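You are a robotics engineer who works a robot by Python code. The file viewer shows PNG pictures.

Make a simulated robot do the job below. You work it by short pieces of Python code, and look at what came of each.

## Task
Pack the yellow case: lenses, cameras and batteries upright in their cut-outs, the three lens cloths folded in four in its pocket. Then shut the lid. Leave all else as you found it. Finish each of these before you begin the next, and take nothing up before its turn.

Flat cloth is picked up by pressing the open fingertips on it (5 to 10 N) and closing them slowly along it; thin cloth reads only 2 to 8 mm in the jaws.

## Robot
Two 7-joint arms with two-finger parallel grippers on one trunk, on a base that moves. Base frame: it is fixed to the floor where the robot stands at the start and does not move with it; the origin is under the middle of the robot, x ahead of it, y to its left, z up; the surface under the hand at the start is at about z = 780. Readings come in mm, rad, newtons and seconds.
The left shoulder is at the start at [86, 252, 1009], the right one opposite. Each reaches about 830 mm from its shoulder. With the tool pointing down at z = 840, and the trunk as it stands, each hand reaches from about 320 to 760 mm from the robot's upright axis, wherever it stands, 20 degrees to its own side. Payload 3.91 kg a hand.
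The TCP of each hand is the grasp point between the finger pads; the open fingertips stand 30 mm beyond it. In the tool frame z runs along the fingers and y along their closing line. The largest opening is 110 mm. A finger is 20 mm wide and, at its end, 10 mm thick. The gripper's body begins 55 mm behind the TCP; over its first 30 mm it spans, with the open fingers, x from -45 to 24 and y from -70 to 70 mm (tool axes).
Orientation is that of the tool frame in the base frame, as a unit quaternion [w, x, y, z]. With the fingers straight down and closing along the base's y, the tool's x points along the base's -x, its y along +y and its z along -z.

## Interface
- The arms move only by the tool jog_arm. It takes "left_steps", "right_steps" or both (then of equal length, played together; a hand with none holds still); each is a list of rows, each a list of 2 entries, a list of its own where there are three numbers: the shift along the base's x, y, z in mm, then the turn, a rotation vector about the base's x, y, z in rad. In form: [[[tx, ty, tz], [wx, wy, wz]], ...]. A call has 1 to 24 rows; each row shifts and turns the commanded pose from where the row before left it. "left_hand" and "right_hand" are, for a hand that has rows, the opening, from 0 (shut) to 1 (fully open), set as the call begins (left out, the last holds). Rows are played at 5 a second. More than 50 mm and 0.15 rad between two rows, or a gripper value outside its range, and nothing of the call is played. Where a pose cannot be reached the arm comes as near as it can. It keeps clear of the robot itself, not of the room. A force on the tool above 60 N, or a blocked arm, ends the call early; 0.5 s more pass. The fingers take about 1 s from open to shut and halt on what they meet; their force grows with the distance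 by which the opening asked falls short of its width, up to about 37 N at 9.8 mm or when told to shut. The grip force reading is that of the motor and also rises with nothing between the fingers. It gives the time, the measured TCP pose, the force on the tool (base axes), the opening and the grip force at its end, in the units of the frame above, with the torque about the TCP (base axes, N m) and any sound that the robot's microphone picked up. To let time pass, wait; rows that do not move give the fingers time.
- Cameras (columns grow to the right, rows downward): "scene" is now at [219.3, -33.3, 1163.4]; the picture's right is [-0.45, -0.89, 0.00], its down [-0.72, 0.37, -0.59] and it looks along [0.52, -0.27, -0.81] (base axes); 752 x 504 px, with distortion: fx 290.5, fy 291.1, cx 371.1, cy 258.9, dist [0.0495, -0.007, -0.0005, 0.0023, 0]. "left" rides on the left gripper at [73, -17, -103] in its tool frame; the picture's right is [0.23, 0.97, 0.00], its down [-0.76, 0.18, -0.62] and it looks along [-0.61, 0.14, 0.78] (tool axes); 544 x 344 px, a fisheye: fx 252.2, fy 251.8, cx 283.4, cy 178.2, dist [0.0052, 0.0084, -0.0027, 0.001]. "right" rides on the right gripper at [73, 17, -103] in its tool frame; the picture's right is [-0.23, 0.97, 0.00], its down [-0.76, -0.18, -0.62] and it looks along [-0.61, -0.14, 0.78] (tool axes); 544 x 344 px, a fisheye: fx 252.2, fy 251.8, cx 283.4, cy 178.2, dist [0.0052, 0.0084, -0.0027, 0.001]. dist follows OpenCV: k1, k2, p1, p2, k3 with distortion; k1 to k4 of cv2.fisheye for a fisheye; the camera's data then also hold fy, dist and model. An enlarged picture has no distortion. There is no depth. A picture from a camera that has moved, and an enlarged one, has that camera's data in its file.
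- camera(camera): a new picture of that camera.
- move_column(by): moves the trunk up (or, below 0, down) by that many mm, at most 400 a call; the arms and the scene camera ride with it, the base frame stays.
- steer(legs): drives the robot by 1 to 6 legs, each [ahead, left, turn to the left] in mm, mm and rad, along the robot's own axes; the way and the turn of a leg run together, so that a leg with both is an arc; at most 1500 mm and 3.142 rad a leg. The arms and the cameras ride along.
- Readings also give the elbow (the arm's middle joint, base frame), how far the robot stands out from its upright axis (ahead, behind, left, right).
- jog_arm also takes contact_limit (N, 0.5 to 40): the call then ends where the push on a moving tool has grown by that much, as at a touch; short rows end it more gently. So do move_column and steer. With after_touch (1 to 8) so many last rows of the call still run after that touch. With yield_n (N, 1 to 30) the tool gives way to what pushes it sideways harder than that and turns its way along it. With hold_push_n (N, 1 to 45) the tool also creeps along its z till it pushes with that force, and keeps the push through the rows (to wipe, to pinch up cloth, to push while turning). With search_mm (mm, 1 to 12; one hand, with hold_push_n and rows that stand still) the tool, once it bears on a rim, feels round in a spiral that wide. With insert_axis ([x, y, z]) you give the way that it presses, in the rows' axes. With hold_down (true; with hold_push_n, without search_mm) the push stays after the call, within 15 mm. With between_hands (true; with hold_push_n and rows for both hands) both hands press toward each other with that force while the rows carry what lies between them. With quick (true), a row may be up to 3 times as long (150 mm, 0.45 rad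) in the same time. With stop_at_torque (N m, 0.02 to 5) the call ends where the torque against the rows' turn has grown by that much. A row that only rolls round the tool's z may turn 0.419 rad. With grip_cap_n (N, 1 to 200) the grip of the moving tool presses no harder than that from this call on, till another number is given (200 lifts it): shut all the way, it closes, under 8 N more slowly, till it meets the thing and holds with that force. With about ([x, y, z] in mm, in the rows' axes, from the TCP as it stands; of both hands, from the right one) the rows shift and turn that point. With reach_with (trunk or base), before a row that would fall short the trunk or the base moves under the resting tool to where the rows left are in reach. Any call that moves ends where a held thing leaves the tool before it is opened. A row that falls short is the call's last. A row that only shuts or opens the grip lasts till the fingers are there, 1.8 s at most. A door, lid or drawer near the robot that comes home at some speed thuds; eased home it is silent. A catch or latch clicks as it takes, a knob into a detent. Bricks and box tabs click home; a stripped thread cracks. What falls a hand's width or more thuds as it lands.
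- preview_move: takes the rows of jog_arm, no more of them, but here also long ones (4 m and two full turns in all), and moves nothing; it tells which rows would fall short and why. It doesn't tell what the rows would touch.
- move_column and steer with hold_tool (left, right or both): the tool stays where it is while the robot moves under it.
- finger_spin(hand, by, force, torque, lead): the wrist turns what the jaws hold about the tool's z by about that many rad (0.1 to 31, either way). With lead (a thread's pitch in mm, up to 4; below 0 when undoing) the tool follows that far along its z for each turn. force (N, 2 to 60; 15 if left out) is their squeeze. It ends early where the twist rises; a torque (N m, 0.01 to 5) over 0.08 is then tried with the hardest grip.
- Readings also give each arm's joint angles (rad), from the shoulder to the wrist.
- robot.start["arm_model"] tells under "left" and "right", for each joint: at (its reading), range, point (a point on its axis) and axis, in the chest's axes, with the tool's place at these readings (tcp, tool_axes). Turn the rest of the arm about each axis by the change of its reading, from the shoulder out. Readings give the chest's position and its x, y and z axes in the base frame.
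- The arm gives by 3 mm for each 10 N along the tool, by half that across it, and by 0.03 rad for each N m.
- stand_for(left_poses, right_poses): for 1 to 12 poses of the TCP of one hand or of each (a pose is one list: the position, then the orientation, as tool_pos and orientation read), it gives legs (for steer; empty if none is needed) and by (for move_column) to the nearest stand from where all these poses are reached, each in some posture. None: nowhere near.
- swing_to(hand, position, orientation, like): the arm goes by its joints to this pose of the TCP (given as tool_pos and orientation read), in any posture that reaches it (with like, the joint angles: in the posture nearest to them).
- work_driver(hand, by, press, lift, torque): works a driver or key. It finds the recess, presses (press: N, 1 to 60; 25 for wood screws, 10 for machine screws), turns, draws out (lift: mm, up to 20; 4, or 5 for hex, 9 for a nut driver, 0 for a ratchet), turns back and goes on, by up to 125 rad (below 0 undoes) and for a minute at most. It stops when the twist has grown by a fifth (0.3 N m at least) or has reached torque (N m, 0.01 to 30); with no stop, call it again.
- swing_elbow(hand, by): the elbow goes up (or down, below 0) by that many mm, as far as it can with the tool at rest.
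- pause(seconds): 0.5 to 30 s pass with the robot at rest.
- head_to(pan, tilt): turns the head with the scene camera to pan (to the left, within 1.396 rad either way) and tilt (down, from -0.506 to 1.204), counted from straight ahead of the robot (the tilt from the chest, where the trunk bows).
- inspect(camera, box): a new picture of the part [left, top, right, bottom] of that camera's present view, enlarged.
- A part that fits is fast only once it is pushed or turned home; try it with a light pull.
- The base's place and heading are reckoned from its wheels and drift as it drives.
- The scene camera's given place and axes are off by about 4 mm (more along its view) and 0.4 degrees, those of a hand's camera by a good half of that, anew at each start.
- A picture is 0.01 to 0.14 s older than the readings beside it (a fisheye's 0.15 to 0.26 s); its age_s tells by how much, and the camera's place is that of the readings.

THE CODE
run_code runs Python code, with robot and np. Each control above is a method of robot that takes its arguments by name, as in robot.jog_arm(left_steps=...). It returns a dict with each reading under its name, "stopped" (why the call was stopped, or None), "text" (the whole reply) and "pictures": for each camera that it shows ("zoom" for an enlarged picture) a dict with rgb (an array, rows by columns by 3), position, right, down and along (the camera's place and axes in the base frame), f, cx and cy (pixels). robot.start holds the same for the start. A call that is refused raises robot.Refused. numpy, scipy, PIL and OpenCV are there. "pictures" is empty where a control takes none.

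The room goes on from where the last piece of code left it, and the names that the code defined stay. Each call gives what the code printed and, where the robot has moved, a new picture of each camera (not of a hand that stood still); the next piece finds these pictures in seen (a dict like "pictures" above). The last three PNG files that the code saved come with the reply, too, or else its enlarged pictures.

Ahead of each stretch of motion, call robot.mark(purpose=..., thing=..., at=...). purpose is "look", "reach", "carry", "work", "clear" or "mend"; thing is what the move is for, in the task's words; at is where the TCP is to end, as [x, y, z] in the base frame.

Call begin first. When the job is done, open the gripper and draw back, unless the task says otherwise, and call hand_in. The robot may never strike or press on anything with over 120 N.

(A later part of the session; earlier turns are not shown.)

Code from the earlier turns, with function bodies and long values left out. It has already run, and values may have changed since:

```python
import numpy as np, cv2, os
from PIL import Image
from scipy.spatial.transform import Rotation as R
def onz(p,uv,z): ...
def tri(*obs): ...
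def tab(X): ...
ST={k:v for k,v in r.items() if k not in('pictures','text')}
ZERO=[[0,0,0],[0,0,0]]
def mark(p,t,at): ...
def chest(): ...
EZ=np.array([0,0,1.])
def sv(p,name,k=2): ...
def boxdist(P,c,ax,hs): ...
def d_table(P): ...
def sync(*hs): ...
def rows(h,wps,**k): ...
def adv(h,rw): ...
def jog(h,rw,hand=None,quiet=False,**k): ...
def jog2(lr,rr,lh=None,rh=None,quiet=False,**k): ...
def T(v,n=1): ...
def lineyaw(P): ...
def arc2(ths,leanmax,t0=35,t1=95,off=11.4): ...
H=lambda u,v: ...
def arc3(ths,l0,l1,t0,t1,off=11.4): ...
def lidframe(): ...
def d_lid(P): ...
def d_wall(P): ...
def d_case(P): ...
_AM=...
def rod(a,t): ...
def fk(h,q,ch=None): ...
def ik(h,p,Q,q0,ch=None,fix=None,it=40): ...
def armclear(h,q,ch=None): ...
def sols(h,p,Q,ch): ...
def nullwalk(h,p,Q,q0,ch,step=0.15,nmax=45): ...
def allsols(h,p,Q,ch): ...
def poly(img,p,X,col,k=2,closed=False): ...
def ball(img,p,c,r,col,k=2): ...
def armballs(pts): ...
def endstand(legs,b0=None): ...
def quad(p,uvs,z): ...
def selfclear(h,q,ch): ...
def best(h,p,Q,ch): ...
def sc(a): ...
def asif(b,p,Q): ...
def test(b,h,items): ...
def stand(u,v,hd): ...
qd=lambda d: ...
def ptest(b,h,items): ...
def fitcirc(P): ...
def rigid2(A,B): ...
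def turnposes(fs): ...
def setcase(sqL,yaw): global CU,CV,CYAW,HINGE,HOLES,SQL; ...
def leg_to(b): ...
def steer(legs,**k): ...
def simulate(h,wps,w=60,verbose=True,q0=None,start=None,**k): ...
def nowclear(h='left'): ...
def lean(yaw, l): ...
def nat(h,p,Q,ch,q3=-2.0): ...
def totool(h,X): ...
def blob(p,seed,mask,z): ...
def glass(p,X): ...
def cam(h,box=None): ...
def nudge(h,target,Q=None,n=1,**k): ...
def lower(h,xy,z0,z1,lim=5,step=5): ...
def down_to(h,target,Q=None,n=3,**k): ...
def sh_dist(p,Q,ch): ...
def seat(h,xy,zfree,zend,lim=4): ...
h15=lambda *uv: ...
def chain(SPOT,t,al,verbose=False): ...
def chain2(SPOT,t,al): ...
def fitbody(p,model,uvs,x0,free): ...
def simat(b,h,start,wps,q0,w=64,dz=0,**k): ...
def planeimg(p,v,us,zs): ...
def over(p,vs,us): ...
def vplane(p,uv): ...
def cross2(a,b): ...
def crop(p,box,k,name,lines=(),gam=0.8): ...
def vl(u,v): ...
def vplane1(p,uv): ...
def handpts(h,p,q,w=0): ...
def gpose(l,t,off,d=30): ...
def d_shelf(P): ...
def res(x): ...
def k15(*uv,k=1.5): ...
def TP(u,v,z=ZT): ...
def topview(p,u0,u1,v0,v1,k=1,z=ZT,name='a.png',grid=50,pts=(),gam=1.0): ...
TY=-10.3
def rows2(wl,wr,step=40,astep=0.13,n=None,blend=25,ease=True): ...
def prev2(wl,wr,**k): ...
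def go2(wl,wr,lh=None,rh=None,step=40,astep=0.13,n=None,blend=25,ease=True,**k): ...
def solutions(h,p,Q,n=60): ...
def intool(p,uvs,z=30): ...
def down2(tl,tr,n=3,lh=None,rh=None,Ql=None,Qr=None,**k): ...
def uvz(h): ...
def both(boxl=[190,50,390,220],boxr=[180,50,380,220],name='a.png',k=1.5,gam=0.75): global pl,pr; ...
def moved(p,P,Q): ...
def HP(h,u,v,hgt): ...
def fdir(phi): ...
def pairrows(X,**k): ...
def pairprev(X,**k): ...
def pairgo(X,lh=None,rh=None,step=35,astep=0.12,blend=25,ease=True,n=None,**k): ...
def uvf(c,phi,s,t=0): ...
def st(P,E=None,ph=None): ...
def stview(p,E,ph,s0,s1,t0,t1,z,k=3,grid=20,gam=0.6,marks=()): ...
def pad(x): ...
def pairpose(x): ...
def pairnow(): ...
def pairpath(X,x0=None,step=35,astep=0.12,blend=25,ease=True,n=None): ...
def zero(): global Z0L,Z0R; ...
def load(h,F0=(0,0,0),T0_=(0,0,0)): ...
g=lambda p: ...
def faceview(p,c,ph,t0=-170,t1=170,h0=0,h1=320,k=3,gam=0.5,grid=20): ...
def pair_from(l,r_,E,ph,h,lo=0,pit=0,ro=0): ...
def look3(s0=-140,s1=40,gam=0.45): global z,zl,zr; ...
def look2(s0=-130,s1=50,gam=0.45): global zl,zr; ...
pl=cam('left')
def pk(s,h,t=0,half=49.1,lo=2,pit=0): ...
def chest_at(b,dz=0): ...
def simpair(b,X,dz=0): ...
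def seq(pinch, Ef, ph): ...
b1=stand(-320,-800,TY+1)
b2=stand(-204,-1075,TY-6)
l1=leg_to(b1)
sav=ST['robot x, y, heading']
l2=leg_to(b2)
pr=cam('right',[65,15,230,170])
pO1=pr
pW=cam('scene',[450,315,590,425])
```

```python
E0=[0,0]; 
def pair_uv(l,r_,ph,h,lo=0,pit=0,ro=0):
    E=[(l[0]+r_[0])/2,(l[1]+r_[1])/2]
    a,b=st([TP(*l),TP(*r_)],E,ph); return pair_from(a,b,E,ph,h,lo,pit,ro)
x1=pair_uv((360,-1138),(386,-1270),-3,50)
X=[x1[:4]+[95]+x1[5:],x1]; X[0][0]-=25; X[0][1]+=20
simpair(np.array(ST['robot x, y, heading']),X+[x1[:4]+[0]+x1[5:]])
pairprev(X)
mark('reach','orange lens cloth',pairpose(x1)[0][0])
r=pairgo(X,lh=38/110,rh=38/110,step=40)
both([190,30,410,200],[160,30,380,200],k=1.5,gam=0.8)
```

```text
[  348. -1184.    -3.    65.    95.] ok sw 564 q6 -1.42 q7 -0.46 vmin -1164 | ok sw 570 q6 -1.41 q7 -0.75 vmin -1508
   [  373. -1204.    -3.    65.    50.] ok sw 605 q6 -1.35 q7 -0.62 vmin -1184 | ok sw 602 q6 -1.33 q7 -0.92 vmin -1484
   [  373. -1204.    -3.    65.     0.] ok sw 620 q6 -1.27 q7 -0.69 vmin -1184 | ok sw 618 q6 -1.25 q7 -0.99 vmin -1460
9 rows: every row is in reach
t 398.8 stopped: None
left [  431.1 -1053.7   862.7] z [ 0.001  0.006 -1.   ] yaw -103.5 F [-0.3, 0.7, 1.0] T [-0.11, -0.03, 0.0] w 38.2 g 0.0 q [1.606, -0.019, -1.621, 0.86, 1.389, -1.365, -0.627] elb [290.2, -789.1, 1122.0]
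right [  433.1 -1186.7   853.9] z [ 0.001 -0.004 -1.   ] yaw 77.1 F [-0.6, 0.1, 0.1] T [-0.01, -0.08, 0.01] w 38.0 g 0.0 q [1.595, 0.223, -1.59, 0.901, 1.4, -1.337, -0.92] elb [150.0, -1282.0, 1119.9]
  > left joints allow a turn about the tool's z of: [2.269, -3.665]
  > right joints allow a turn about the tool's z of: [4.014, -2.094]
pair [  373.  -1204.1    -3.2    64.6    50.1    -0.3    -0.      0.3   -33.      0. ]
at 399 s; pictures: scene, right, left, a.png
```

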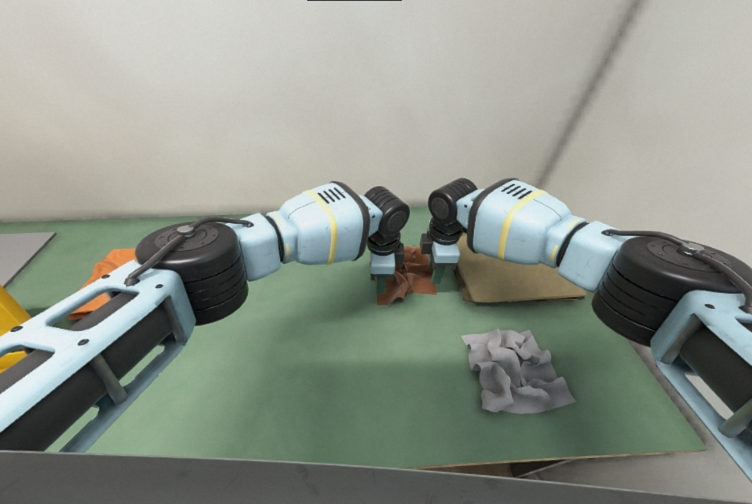

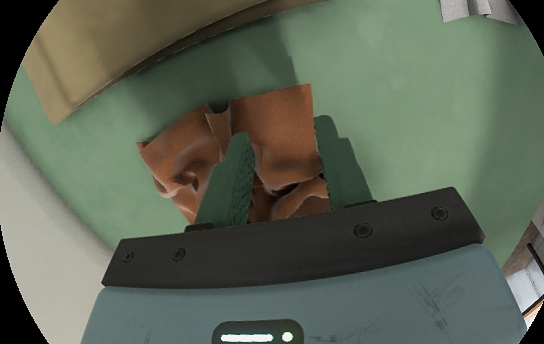

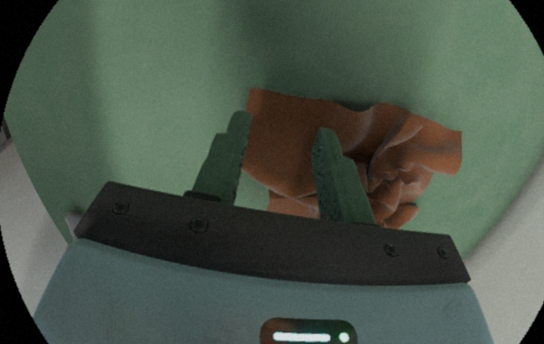

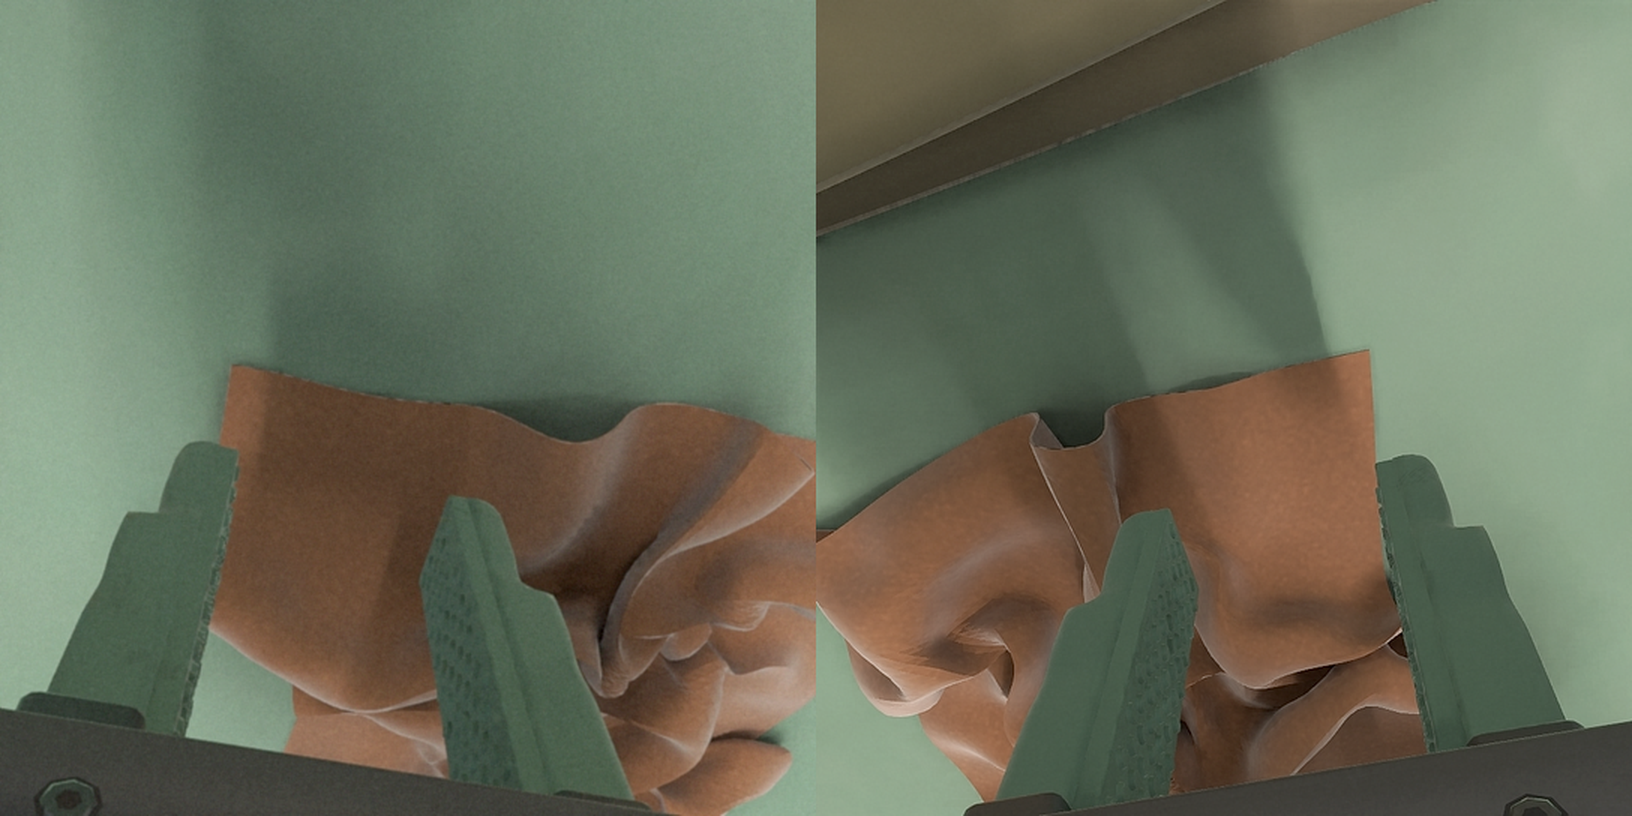

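```python
def LP(*uv,z=784.5): return tab(onz(pl,k15(*uv),z)).round(1)
def RP(*uv,z=776): return tab(onz(pr,k15(*[(x-816,y) for x,y in uv]),z)).round(1)
print('left',LP((232,365),(330,388),(400,400),(470,404),(222,440)))
print('right',RP((1368,350),(1300,365),(1230,385),(1160,397),(1376,460),(1388,570)))
print(uvz('left'),uvz('right'))
print(tri((pr,k15((1368-816,350))),(pO1,[(720/2,363/2)])))
```

```text
left [[  333.3 -1129.5]
 [  356.7 -1130.9]
 [  373.7 -1130.9]
 [  390.5 -1128.9]
 [  332.5 -1148.2]]
right [[  360.9 -1283.8]
 [  376.9 -1284.8]
 [  394.  -1284.8]
 [  411.  -1286.6]
 [  364.5 -1256.9]
 [  367.8 -1223.9]]
[  360.1 -1138.9   862.7] [  385.9 -1269.4   853.9]
(array([  407.6, -1193.4,   770.5]), [1.9, 1.9])
at 399 s; pictures: none, as the robot has not moved
```

```python
x2=pair_uv((358,-1141.5),(387,-1274),-2,7)
mark('reach','orange lens cloth',pairpose(x2)[0][0])
r=pairgo([x2],step=18,quiet=True)
ZL=(np.array(ST['left_wrist_force']),np.array(ST['left_ft_torque'])); ZR=(np.array(ST['right_wrist_force']),np.array(ST['right_ft_torque']))
print(ZL,ZR)
mark('work','orange lens cloth: pinch two corners',pairpose(x2)[0][0]-EZ*7)
r=jog2([ZERO]*5,[ZERO]*5,hold_push_n=8)
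load('left',*ZL); load('right',*ZR)
both()
```

```text
pair [  372.8 -1208.3    -2.2    65.6     7.2    -0.2     0.     -0.2   -33.7     0. ]
(array([-0.3,  0.7,  1.1]), array([-0.09, -0.04,  0.  ])) (array([ 0.2, -0.2,  0. ]), array([0.04, 0.03, 0.02]))
t 401.5 stopped: None
left [  428.8 -1056.3   811. ] z [ 0.     0.003 -1.   ] yaw -102.5 F [0.3, 1.2, 10.8] T [-0.06, 0.0, 0.02] w 38.5 g 0.1 q [1.529, -0.098, -1.667, 0.684, 1.389, -1.269, -0.688] elb [271.0, -811.0, 1097.0]
right [  433.  -1192.    802.8] z [ 0.  0. -1.] yaw 77.7 F [-0.5, -1.2, 9.0] T [-0.01, 0.07, 0.0] w 38.0 g 0.1 q [1.511, 0.152, -1.583, 0.717, 1.375, -1.257, -1.03] elb [150.0, -1257.0, 1092.9]
  > left joints allow a turn about the tool's z of: [2.269, -3.665]
  > right joints allow a turn about the tool's z of: [4.014, -1.92]
left push 9.7 centre of load in tool x,y 0.1 -6.2 uvz [  358.3 -1141.8   811. ] w 38.5 g 0.1
right push 9.0 centre of load in tool x,y 2.6 1.6 uvz [  386.7 -1274.6   802.8] w 38.0 g 0.1
at 401 s; pictures: scene, right, left, a.png
```

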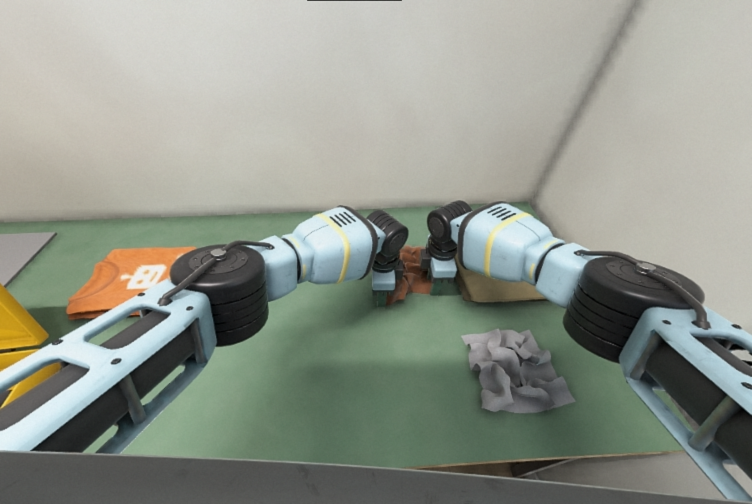

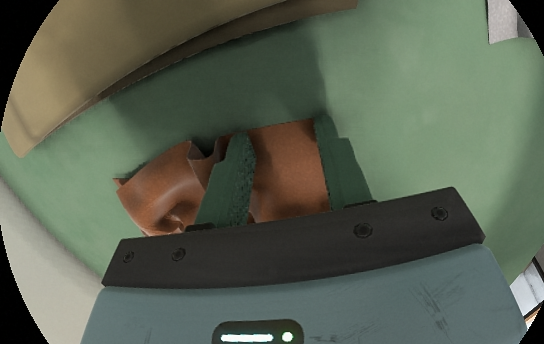

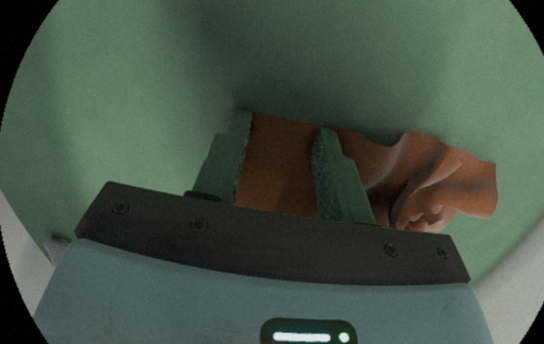

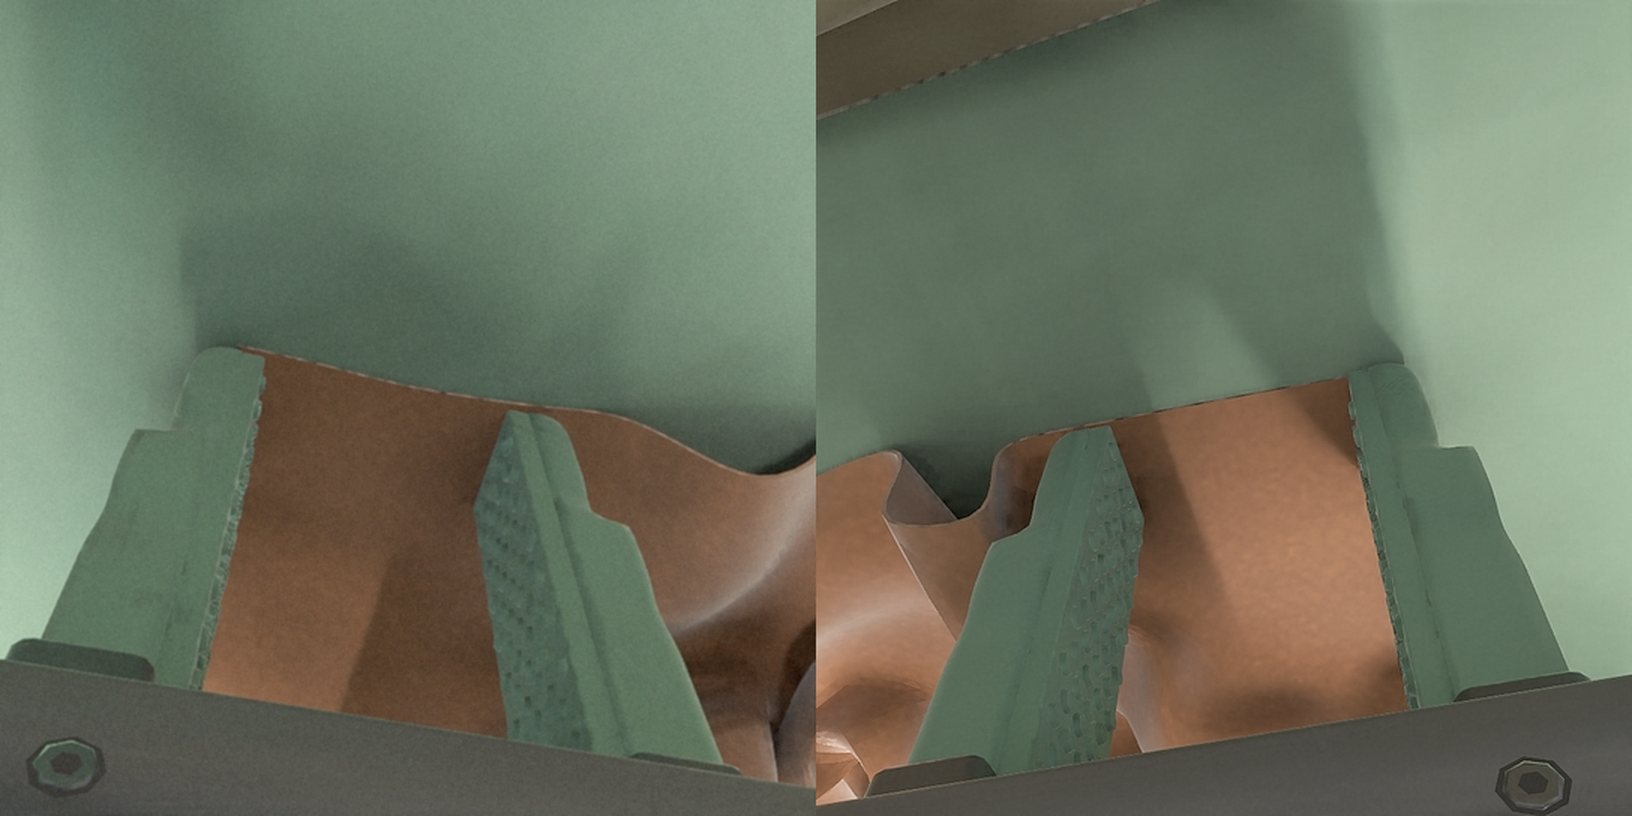

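```python
r=jog2([ZERO]*5,[ZERO]*5,lh=0,rh=0,hold_push_n=8,grip_cap_n=7.5)
both()
```

```text
t 405.8 stopped: None
left [  429.  -1056.7   811. ] z [ 0.005 -0.006 -1.   ] yaw -102.1 F [0.1, -0.5, 7.6] T [-0.11, 0.0, 0.0] w 2.2 g 8.7 q [1.527, -0.087, -1.66, 0.705, 1.379, -1.264, -0.672] elb [273.0, -807.9, 1096.9]
right [  433.  -1190.9   802.8] z [ 0.006 -0.001 -1.   ] yaw 77.7 F [-2.2, -1.1, 9.6] T [0.03, 0.08, 0.01] w 2.2 g 7.9 q [1.511, 0.157, -1.581, 0.735, 1.368, -1.255, -1.018] elb [148.9, -1259.1, 1091.8]
  > left joints allow a turn about the tool's z of: [2.269, -3.665]
  > right joints allow a turn about the tool's z of: [4.014, -1.92]
at 406 s; pictures: scene, right, left, a.png
```

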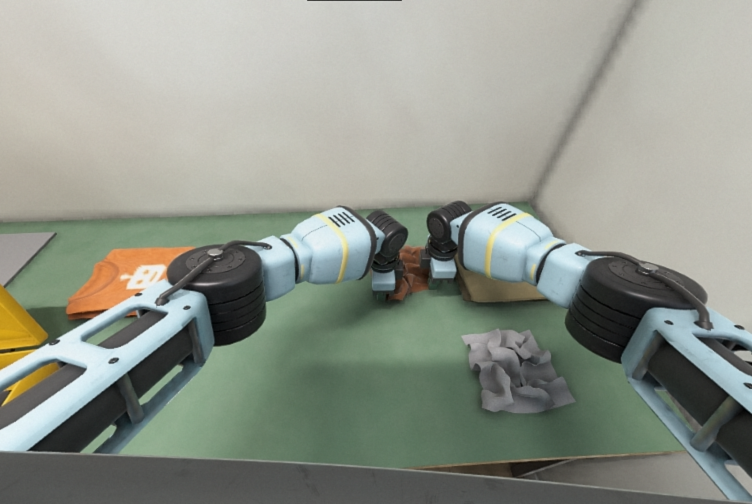

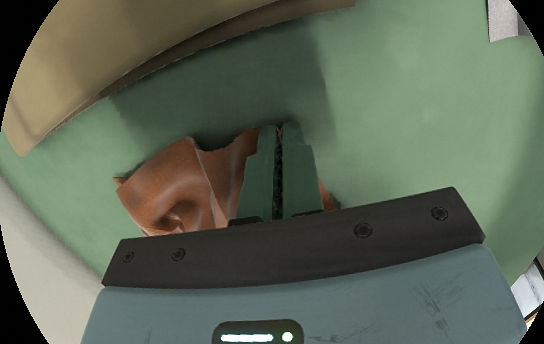

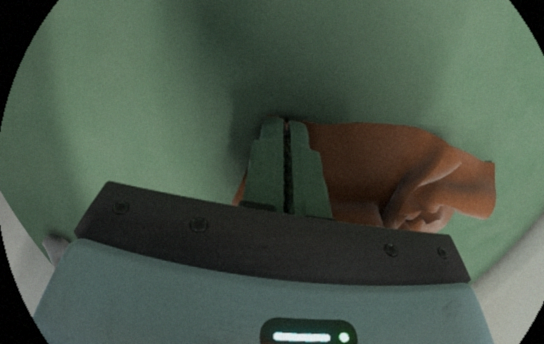

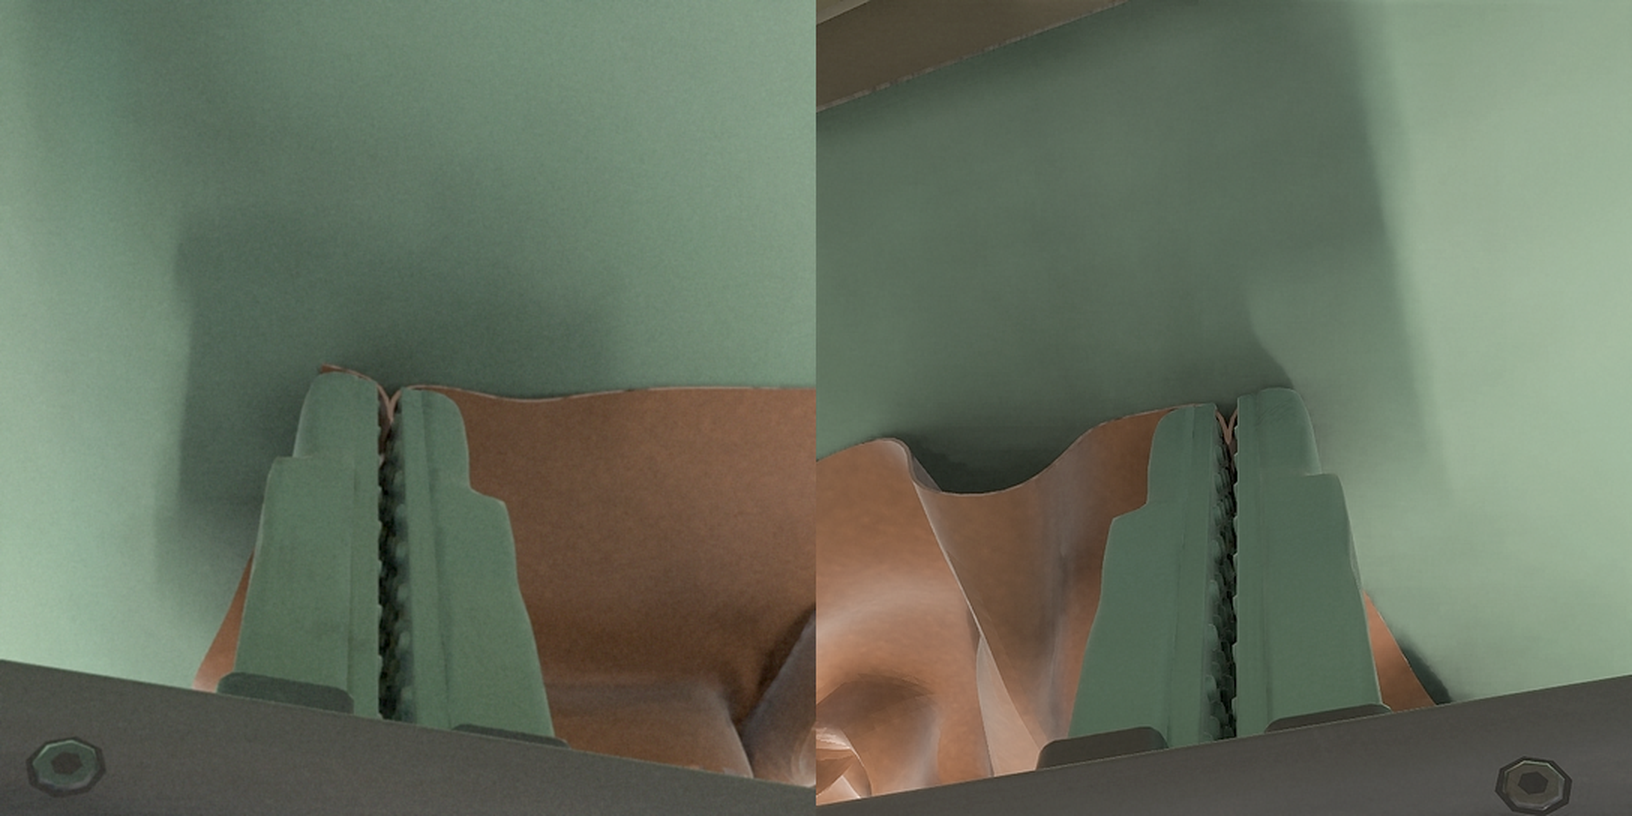

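```python
E0=[190,-1025]; phi=-51
def P_(s,h,half=110,t=0,**k): return [*uvf(E0,phi,s,t),phi,half,h]
x0=pairnow()
X=[[x0[0]+3,x0[1]+5,x0[2],x0[3]+2,35,0,0,0,-28],[350,-1170,-10,85,150,0,0,0,0],[270,-1090,-32,95,235],P_(10,240,98)]
pairprev(X,step=45)
mark('carry','orange lens cloth: lift and spread',pairpose(X[-1])[0][0])
r=pairgo(X,lh=0,rh=0,step=45,astep=0.13,grip_cap_n=25)
ps=cam('scene',[250,200,520,440]); sv(ps,'b.png',k=1.5)
both([150,0,430,230],[130,0,410,230])
```

```text
12 rows: every row is in reach
t 408.8 stopped: None
left [ 375.  -872.2 1049.4] z [-0.001  0.006 -1.   ] yaw -151.4 F [-0.1, 0.5, 0.6] T [-0.07, -0.01, 0.02] w 2.0 g 21.7 q [1.885, 0.656, -1.497, 1.845, 1.597, -1.649, -1.178] elb [311.9, -572.0, 1216.0]
right [ 203.7 -968.1 1039.3] z [-0.007  0.002 -1.   ] yaw 28.8 F [0.3, -0.7, -0.1] T [0.1, 0.05, 0.04] w 2.0 g 22.8 q [1.798, 0.18, -1.445, 2.005, 1.552, -1.703, 1.044] elb [167.0, -1271.7, 1189.1]
  > left joints allow a turn about the tool's z of: [1.745, -4.189]
  > right joints allow a turn about the tool's z of: [1.92, -4.014]
pair [  196.6 -1032.7   -51.1    98.2   236.1    -0.2     0.3     1.6    -2.2    -0.1]
at 410 s; pictures: scene, right, left, b.png, a.png
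```

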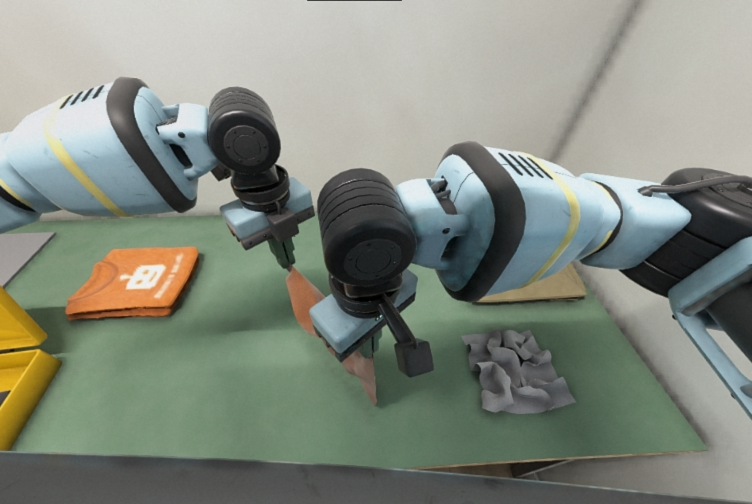

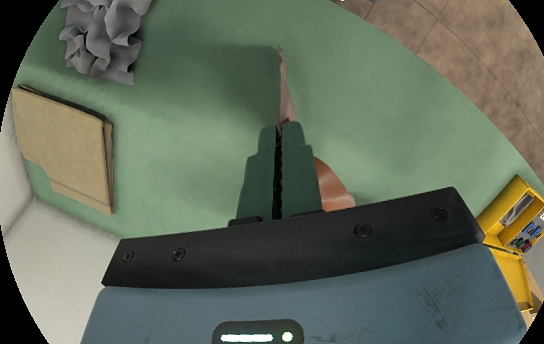

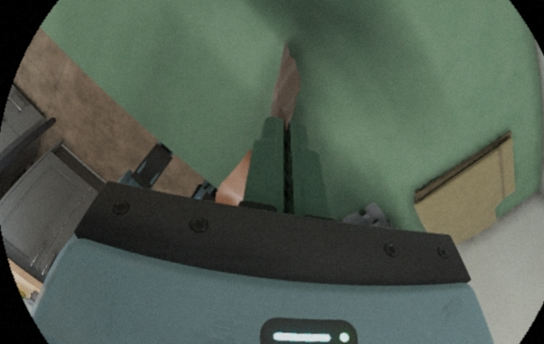

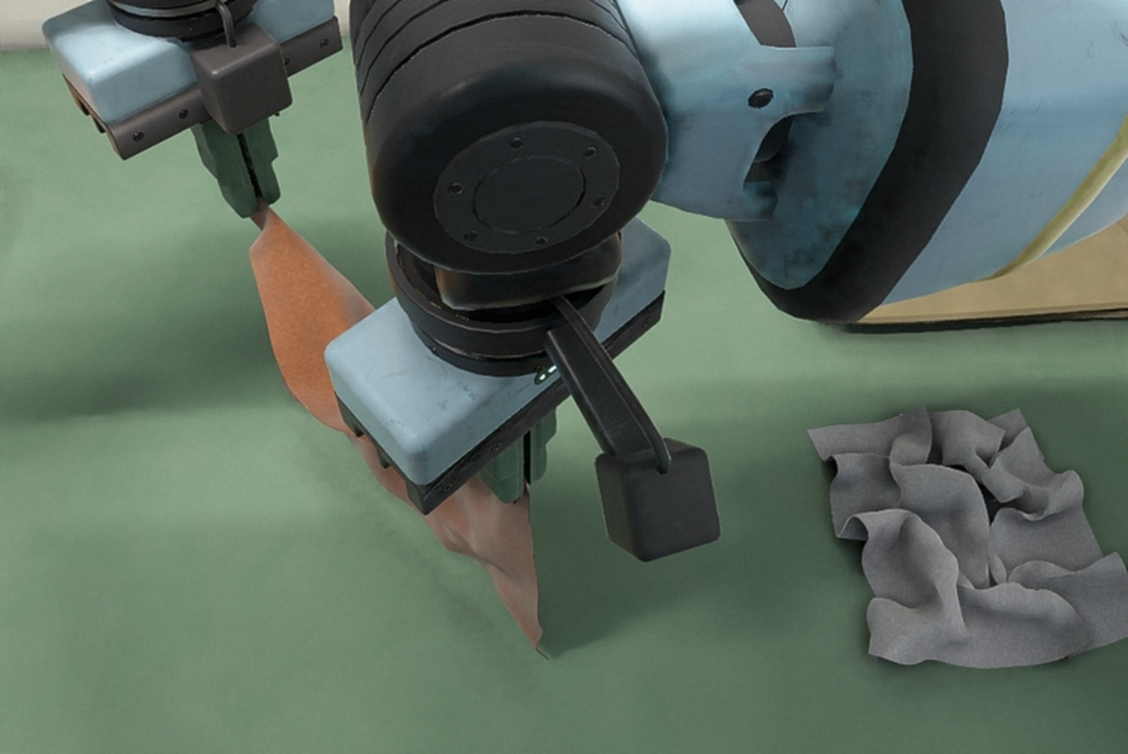

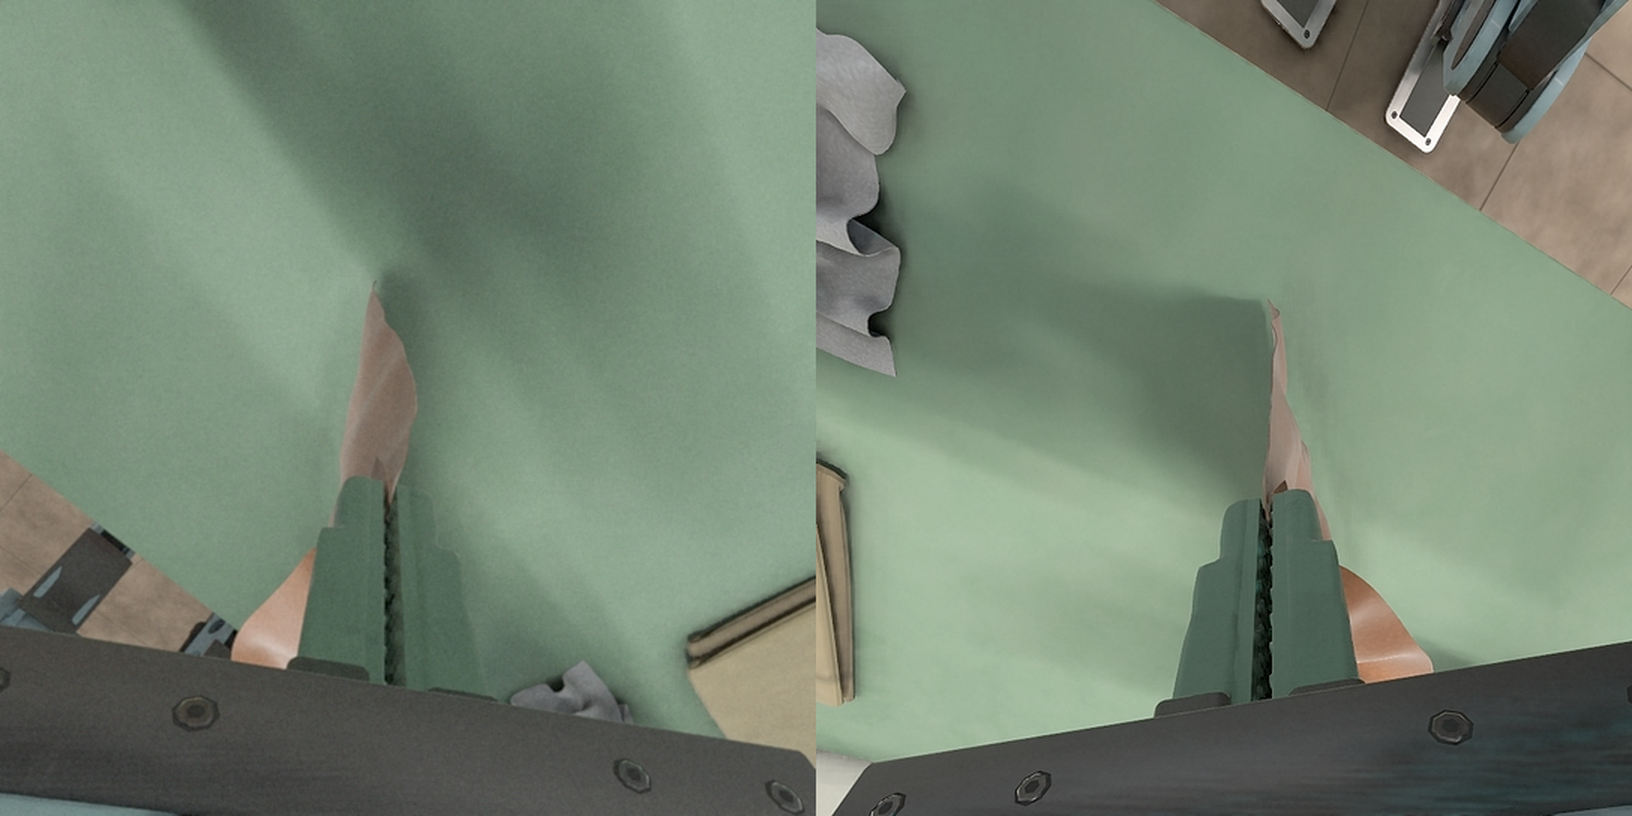

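```python
X_,e=tri((pr,k15((1268-816,299))),(ps,k15((548,659))))
print(X_,e,st(X_)); print(st(onz(pr,k15((1268-816,299)),776)),st(onz(pl,k15((376,281)),784.5)),st(onz(ps,k15((548,659)),782)))
both([240,25,330,130],[235,30,325,135])
```

```text
[ 173.1 -981.4  809.8] [3.1, 3.1] [[   8.2 -131. ]]
[[   8.7 -123.6]] [[ -2.1 123.6]] [[  14.3 -129.2]]
at 412 s; pictures: a.png
```

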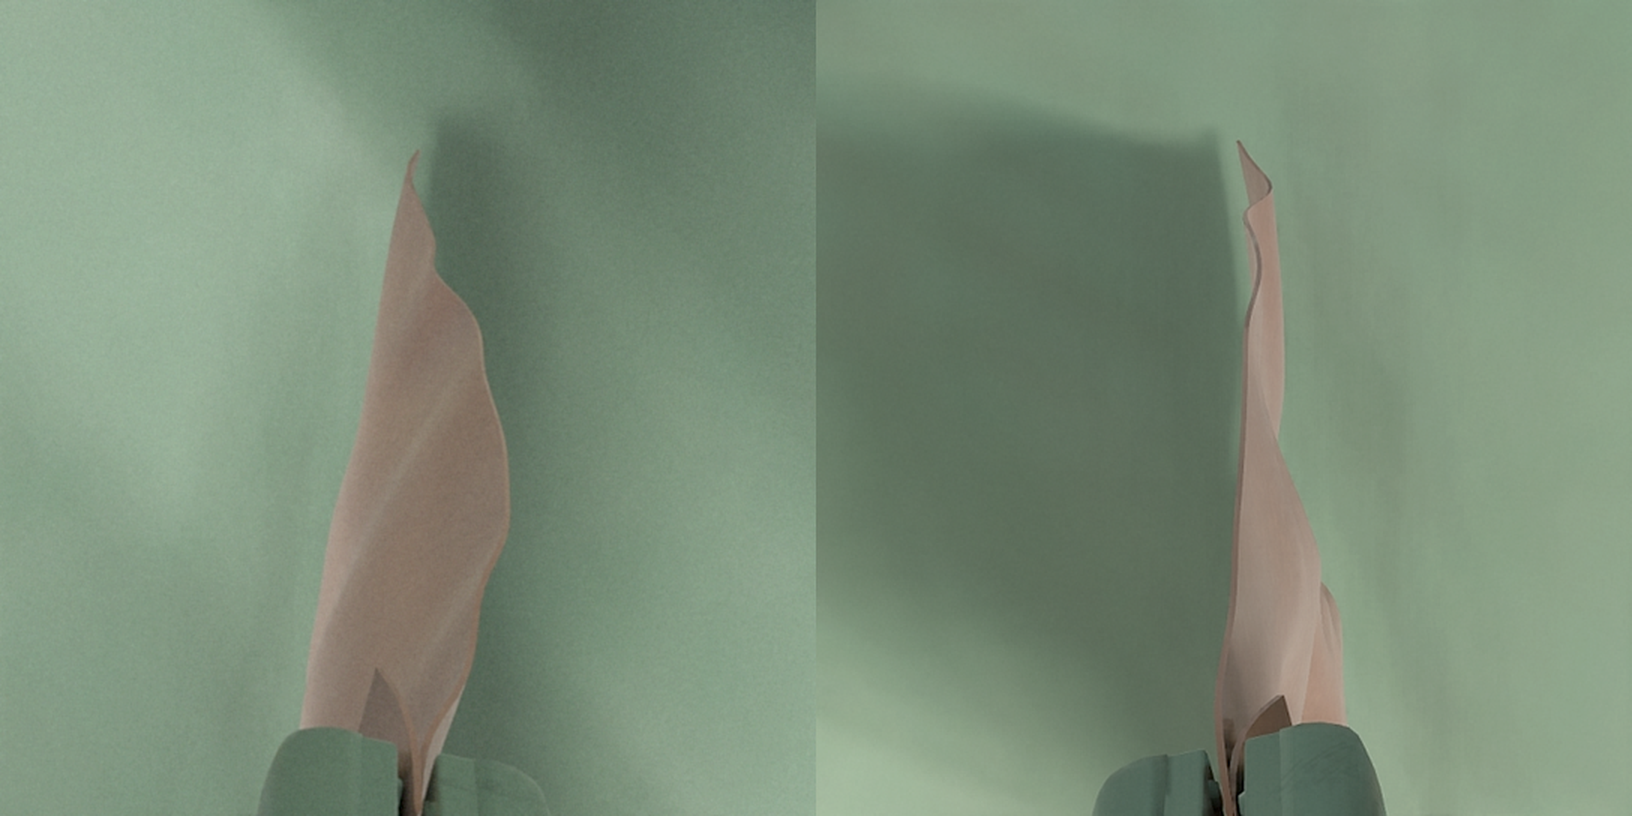

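```python
X=[P_(12,222,106),P_(30,196,108),P_(170,58,109)]
pairprev(X,step=30)
mark('work','orange lens cloth: first fold',pairpose(X[-1])[0][0])
r=pairgo(X,step=30,blend=12)
ps=cam('scene',[230,250,450,440]); sv(ps,'b.png',k=1.5)
both([20,20,340,230],[230,20,544,230])
```

```text
10 rows: every row is in reach
t 414.3 stopped: None
left [  461.  -1008.    867.1] z [ 0.003  0.003 -1.   ] yaw -151.4 F [-0.1, 0.9, 0.8] T [-0.12, 0.0, 0.02] w 2.0 g 21.9 q [1.613, 0.099, -1.604, 0.923, 1.388, -1.368, -1.52] elb [303.1, -751.8, 1124.9]
right [  270.  -1113.7   857.2] z [-0.005  0.003 -1.   ] yaw 28.7 F [-0.3, -0.1, 0.1] T [0.02, -0.04, 0.04] w 2.0 g 22.6 q [1.543, 0.506, -1.658, 1.784, 1.234, -1.393, 0.546] elb [96.1, -1361.0, 1110.9]
  > left joints allow a turn about the tool's z of: [1.396, -4.538]
  > right joints allow a turn about the tool's z of: [2.793, -3.491]
pair [  296.8 -1157.5   -51.1   109.3    53.9    -0.2     0.2     1.4    -1.3     0. ]
at 415 s; pictures: scene, right, left, b.png, a.png
```

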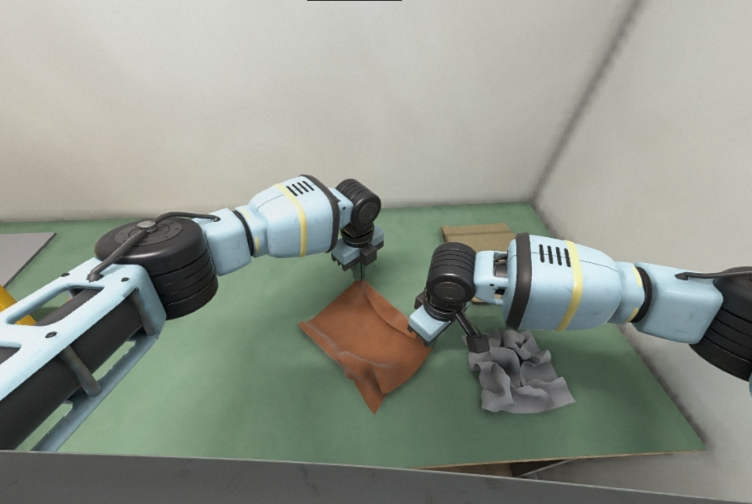

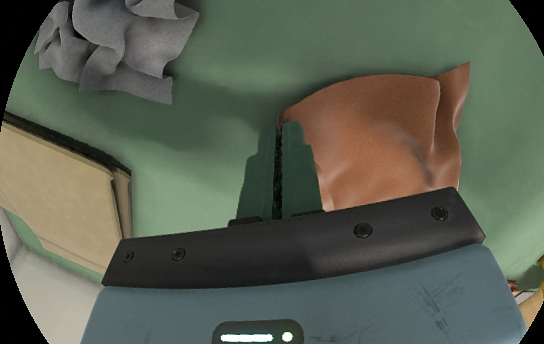

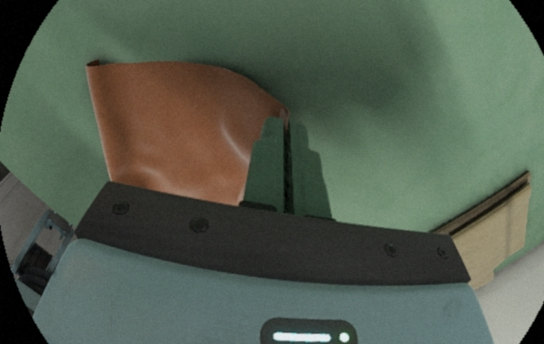

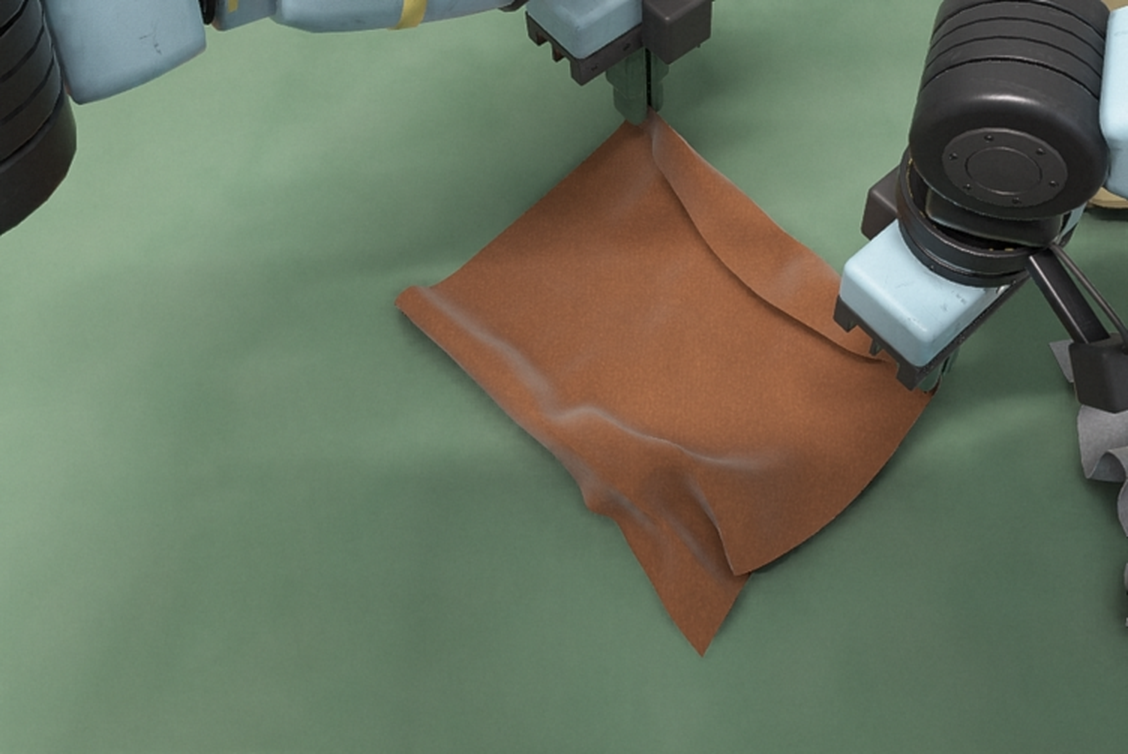

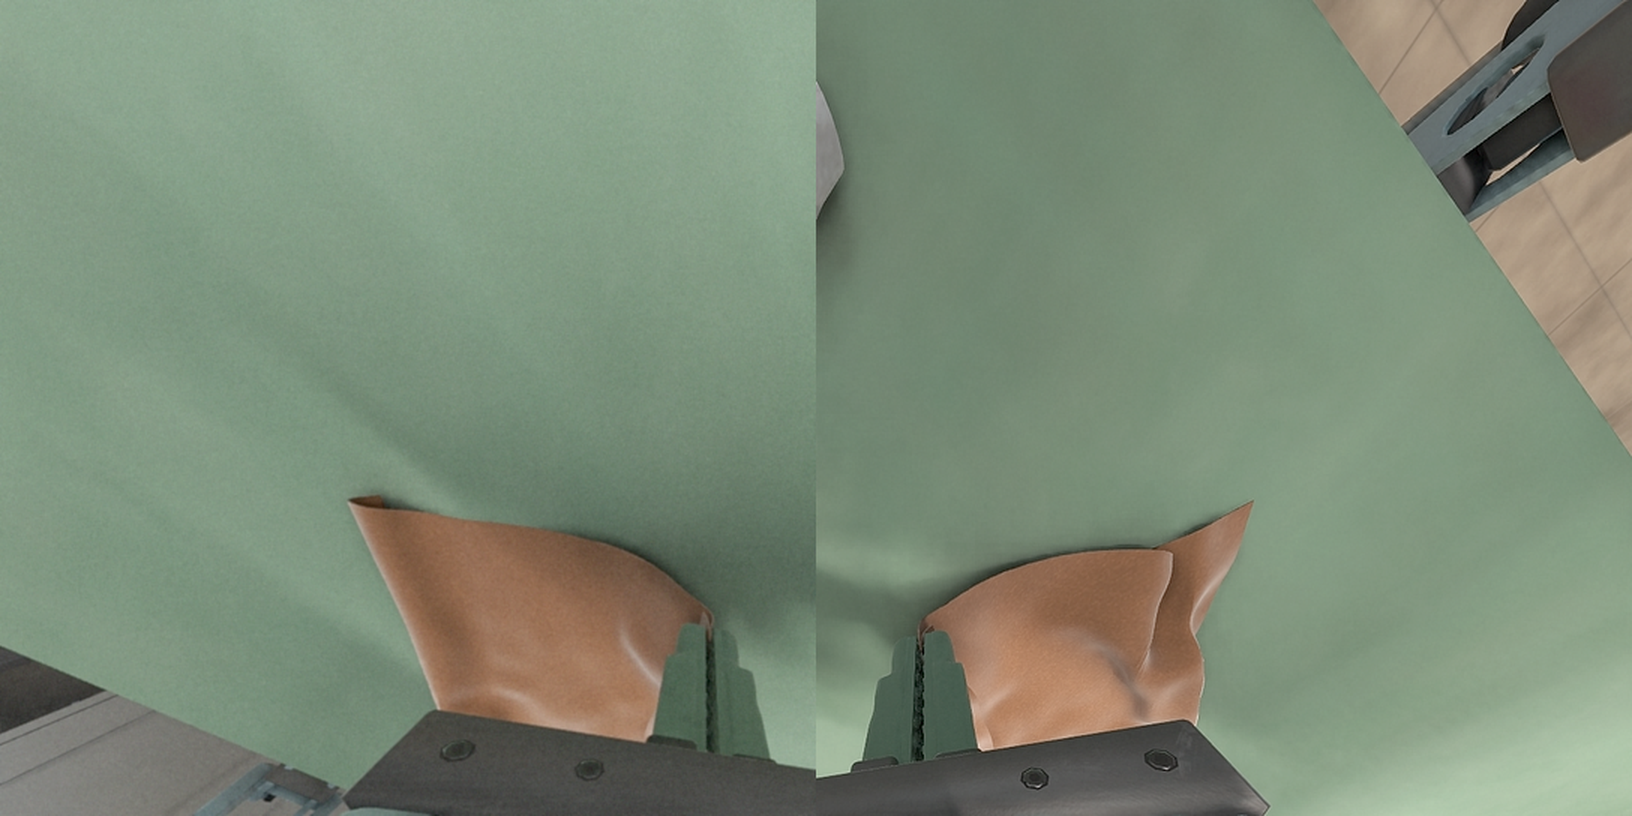

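```python
print('right corner',st(onz(pr,k15((1253-816,501)),776)),'pleat',st(onz(pr,k15((1172-816,553)),785)))
print('left fold',st(onz(pl,k15((349,500)),792)),'hem end',st(onz(pl,k15((381,496)),784.5)))
a=stview(ps,E0,phi,-40,220,-160,160,783,k=3,gam=0.8); Image.fromarray(a).save('b.png')
both([60,40,170,130],[400,40,500,140],gam=0.7)
b=np.array(ST['robot x, y, heading'])
simpair(b,[P_(170,54,109),P_(200,100,109),P_(210,90,109),P_(220,80,109),P_(220,80,109,t=-20),P_(230,70,109)])
```

```text
right corner [[   5.3 -126.3]] pleat [[  43.7 -113.6]]
left fold [[ -2.5 121.6]] hem end [[  6.6 124.5]]
   [  297. -1157.   -51.   109.    54.] ok sw 600 q6 -1.37 q7 -1.53 vmin -1135 | ok sw 448 q6 -1.40 q7 0.55 vmin -1570
   [  316. -1180.   -51.   109.   100.] ok sw 616 q6 -1.43 q7 -1.60 vmin -1158 | ok sw 445 q6 -1.45 q7 0.48 vmin -1587
   [  322. -1188.   -51.   109.    90.] ok sw 627 q6 -1.41 q7 -1.66 vmin -1166 | ok sw 452 q6 -1.43 q7 0.45 vmin -1589
   [  328. -1196.   -51.   109.    80.] ok sw 638 q6 -1.39 q7 -1.76 vmin -1174 | ok sw 460 q6 -1.41 q7 0.42 vmin -1590
   [  313. -1209.   -51.   109.    80.] ok sw 631 q6 -1.40 q7 -1.65 vmin -1186 | ok sw 443 q6 -1.41 q7 0.43 vmin -1605
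   [  335. -1204.   -51.   109.    70.] NO sw 641 q6 -1.35 q7 -1.94 vmin -1178 | ok sw 468 q6 -1.39 q7 0.38 vmin -1591
at 415 s; pictures: b.png, a.png
```

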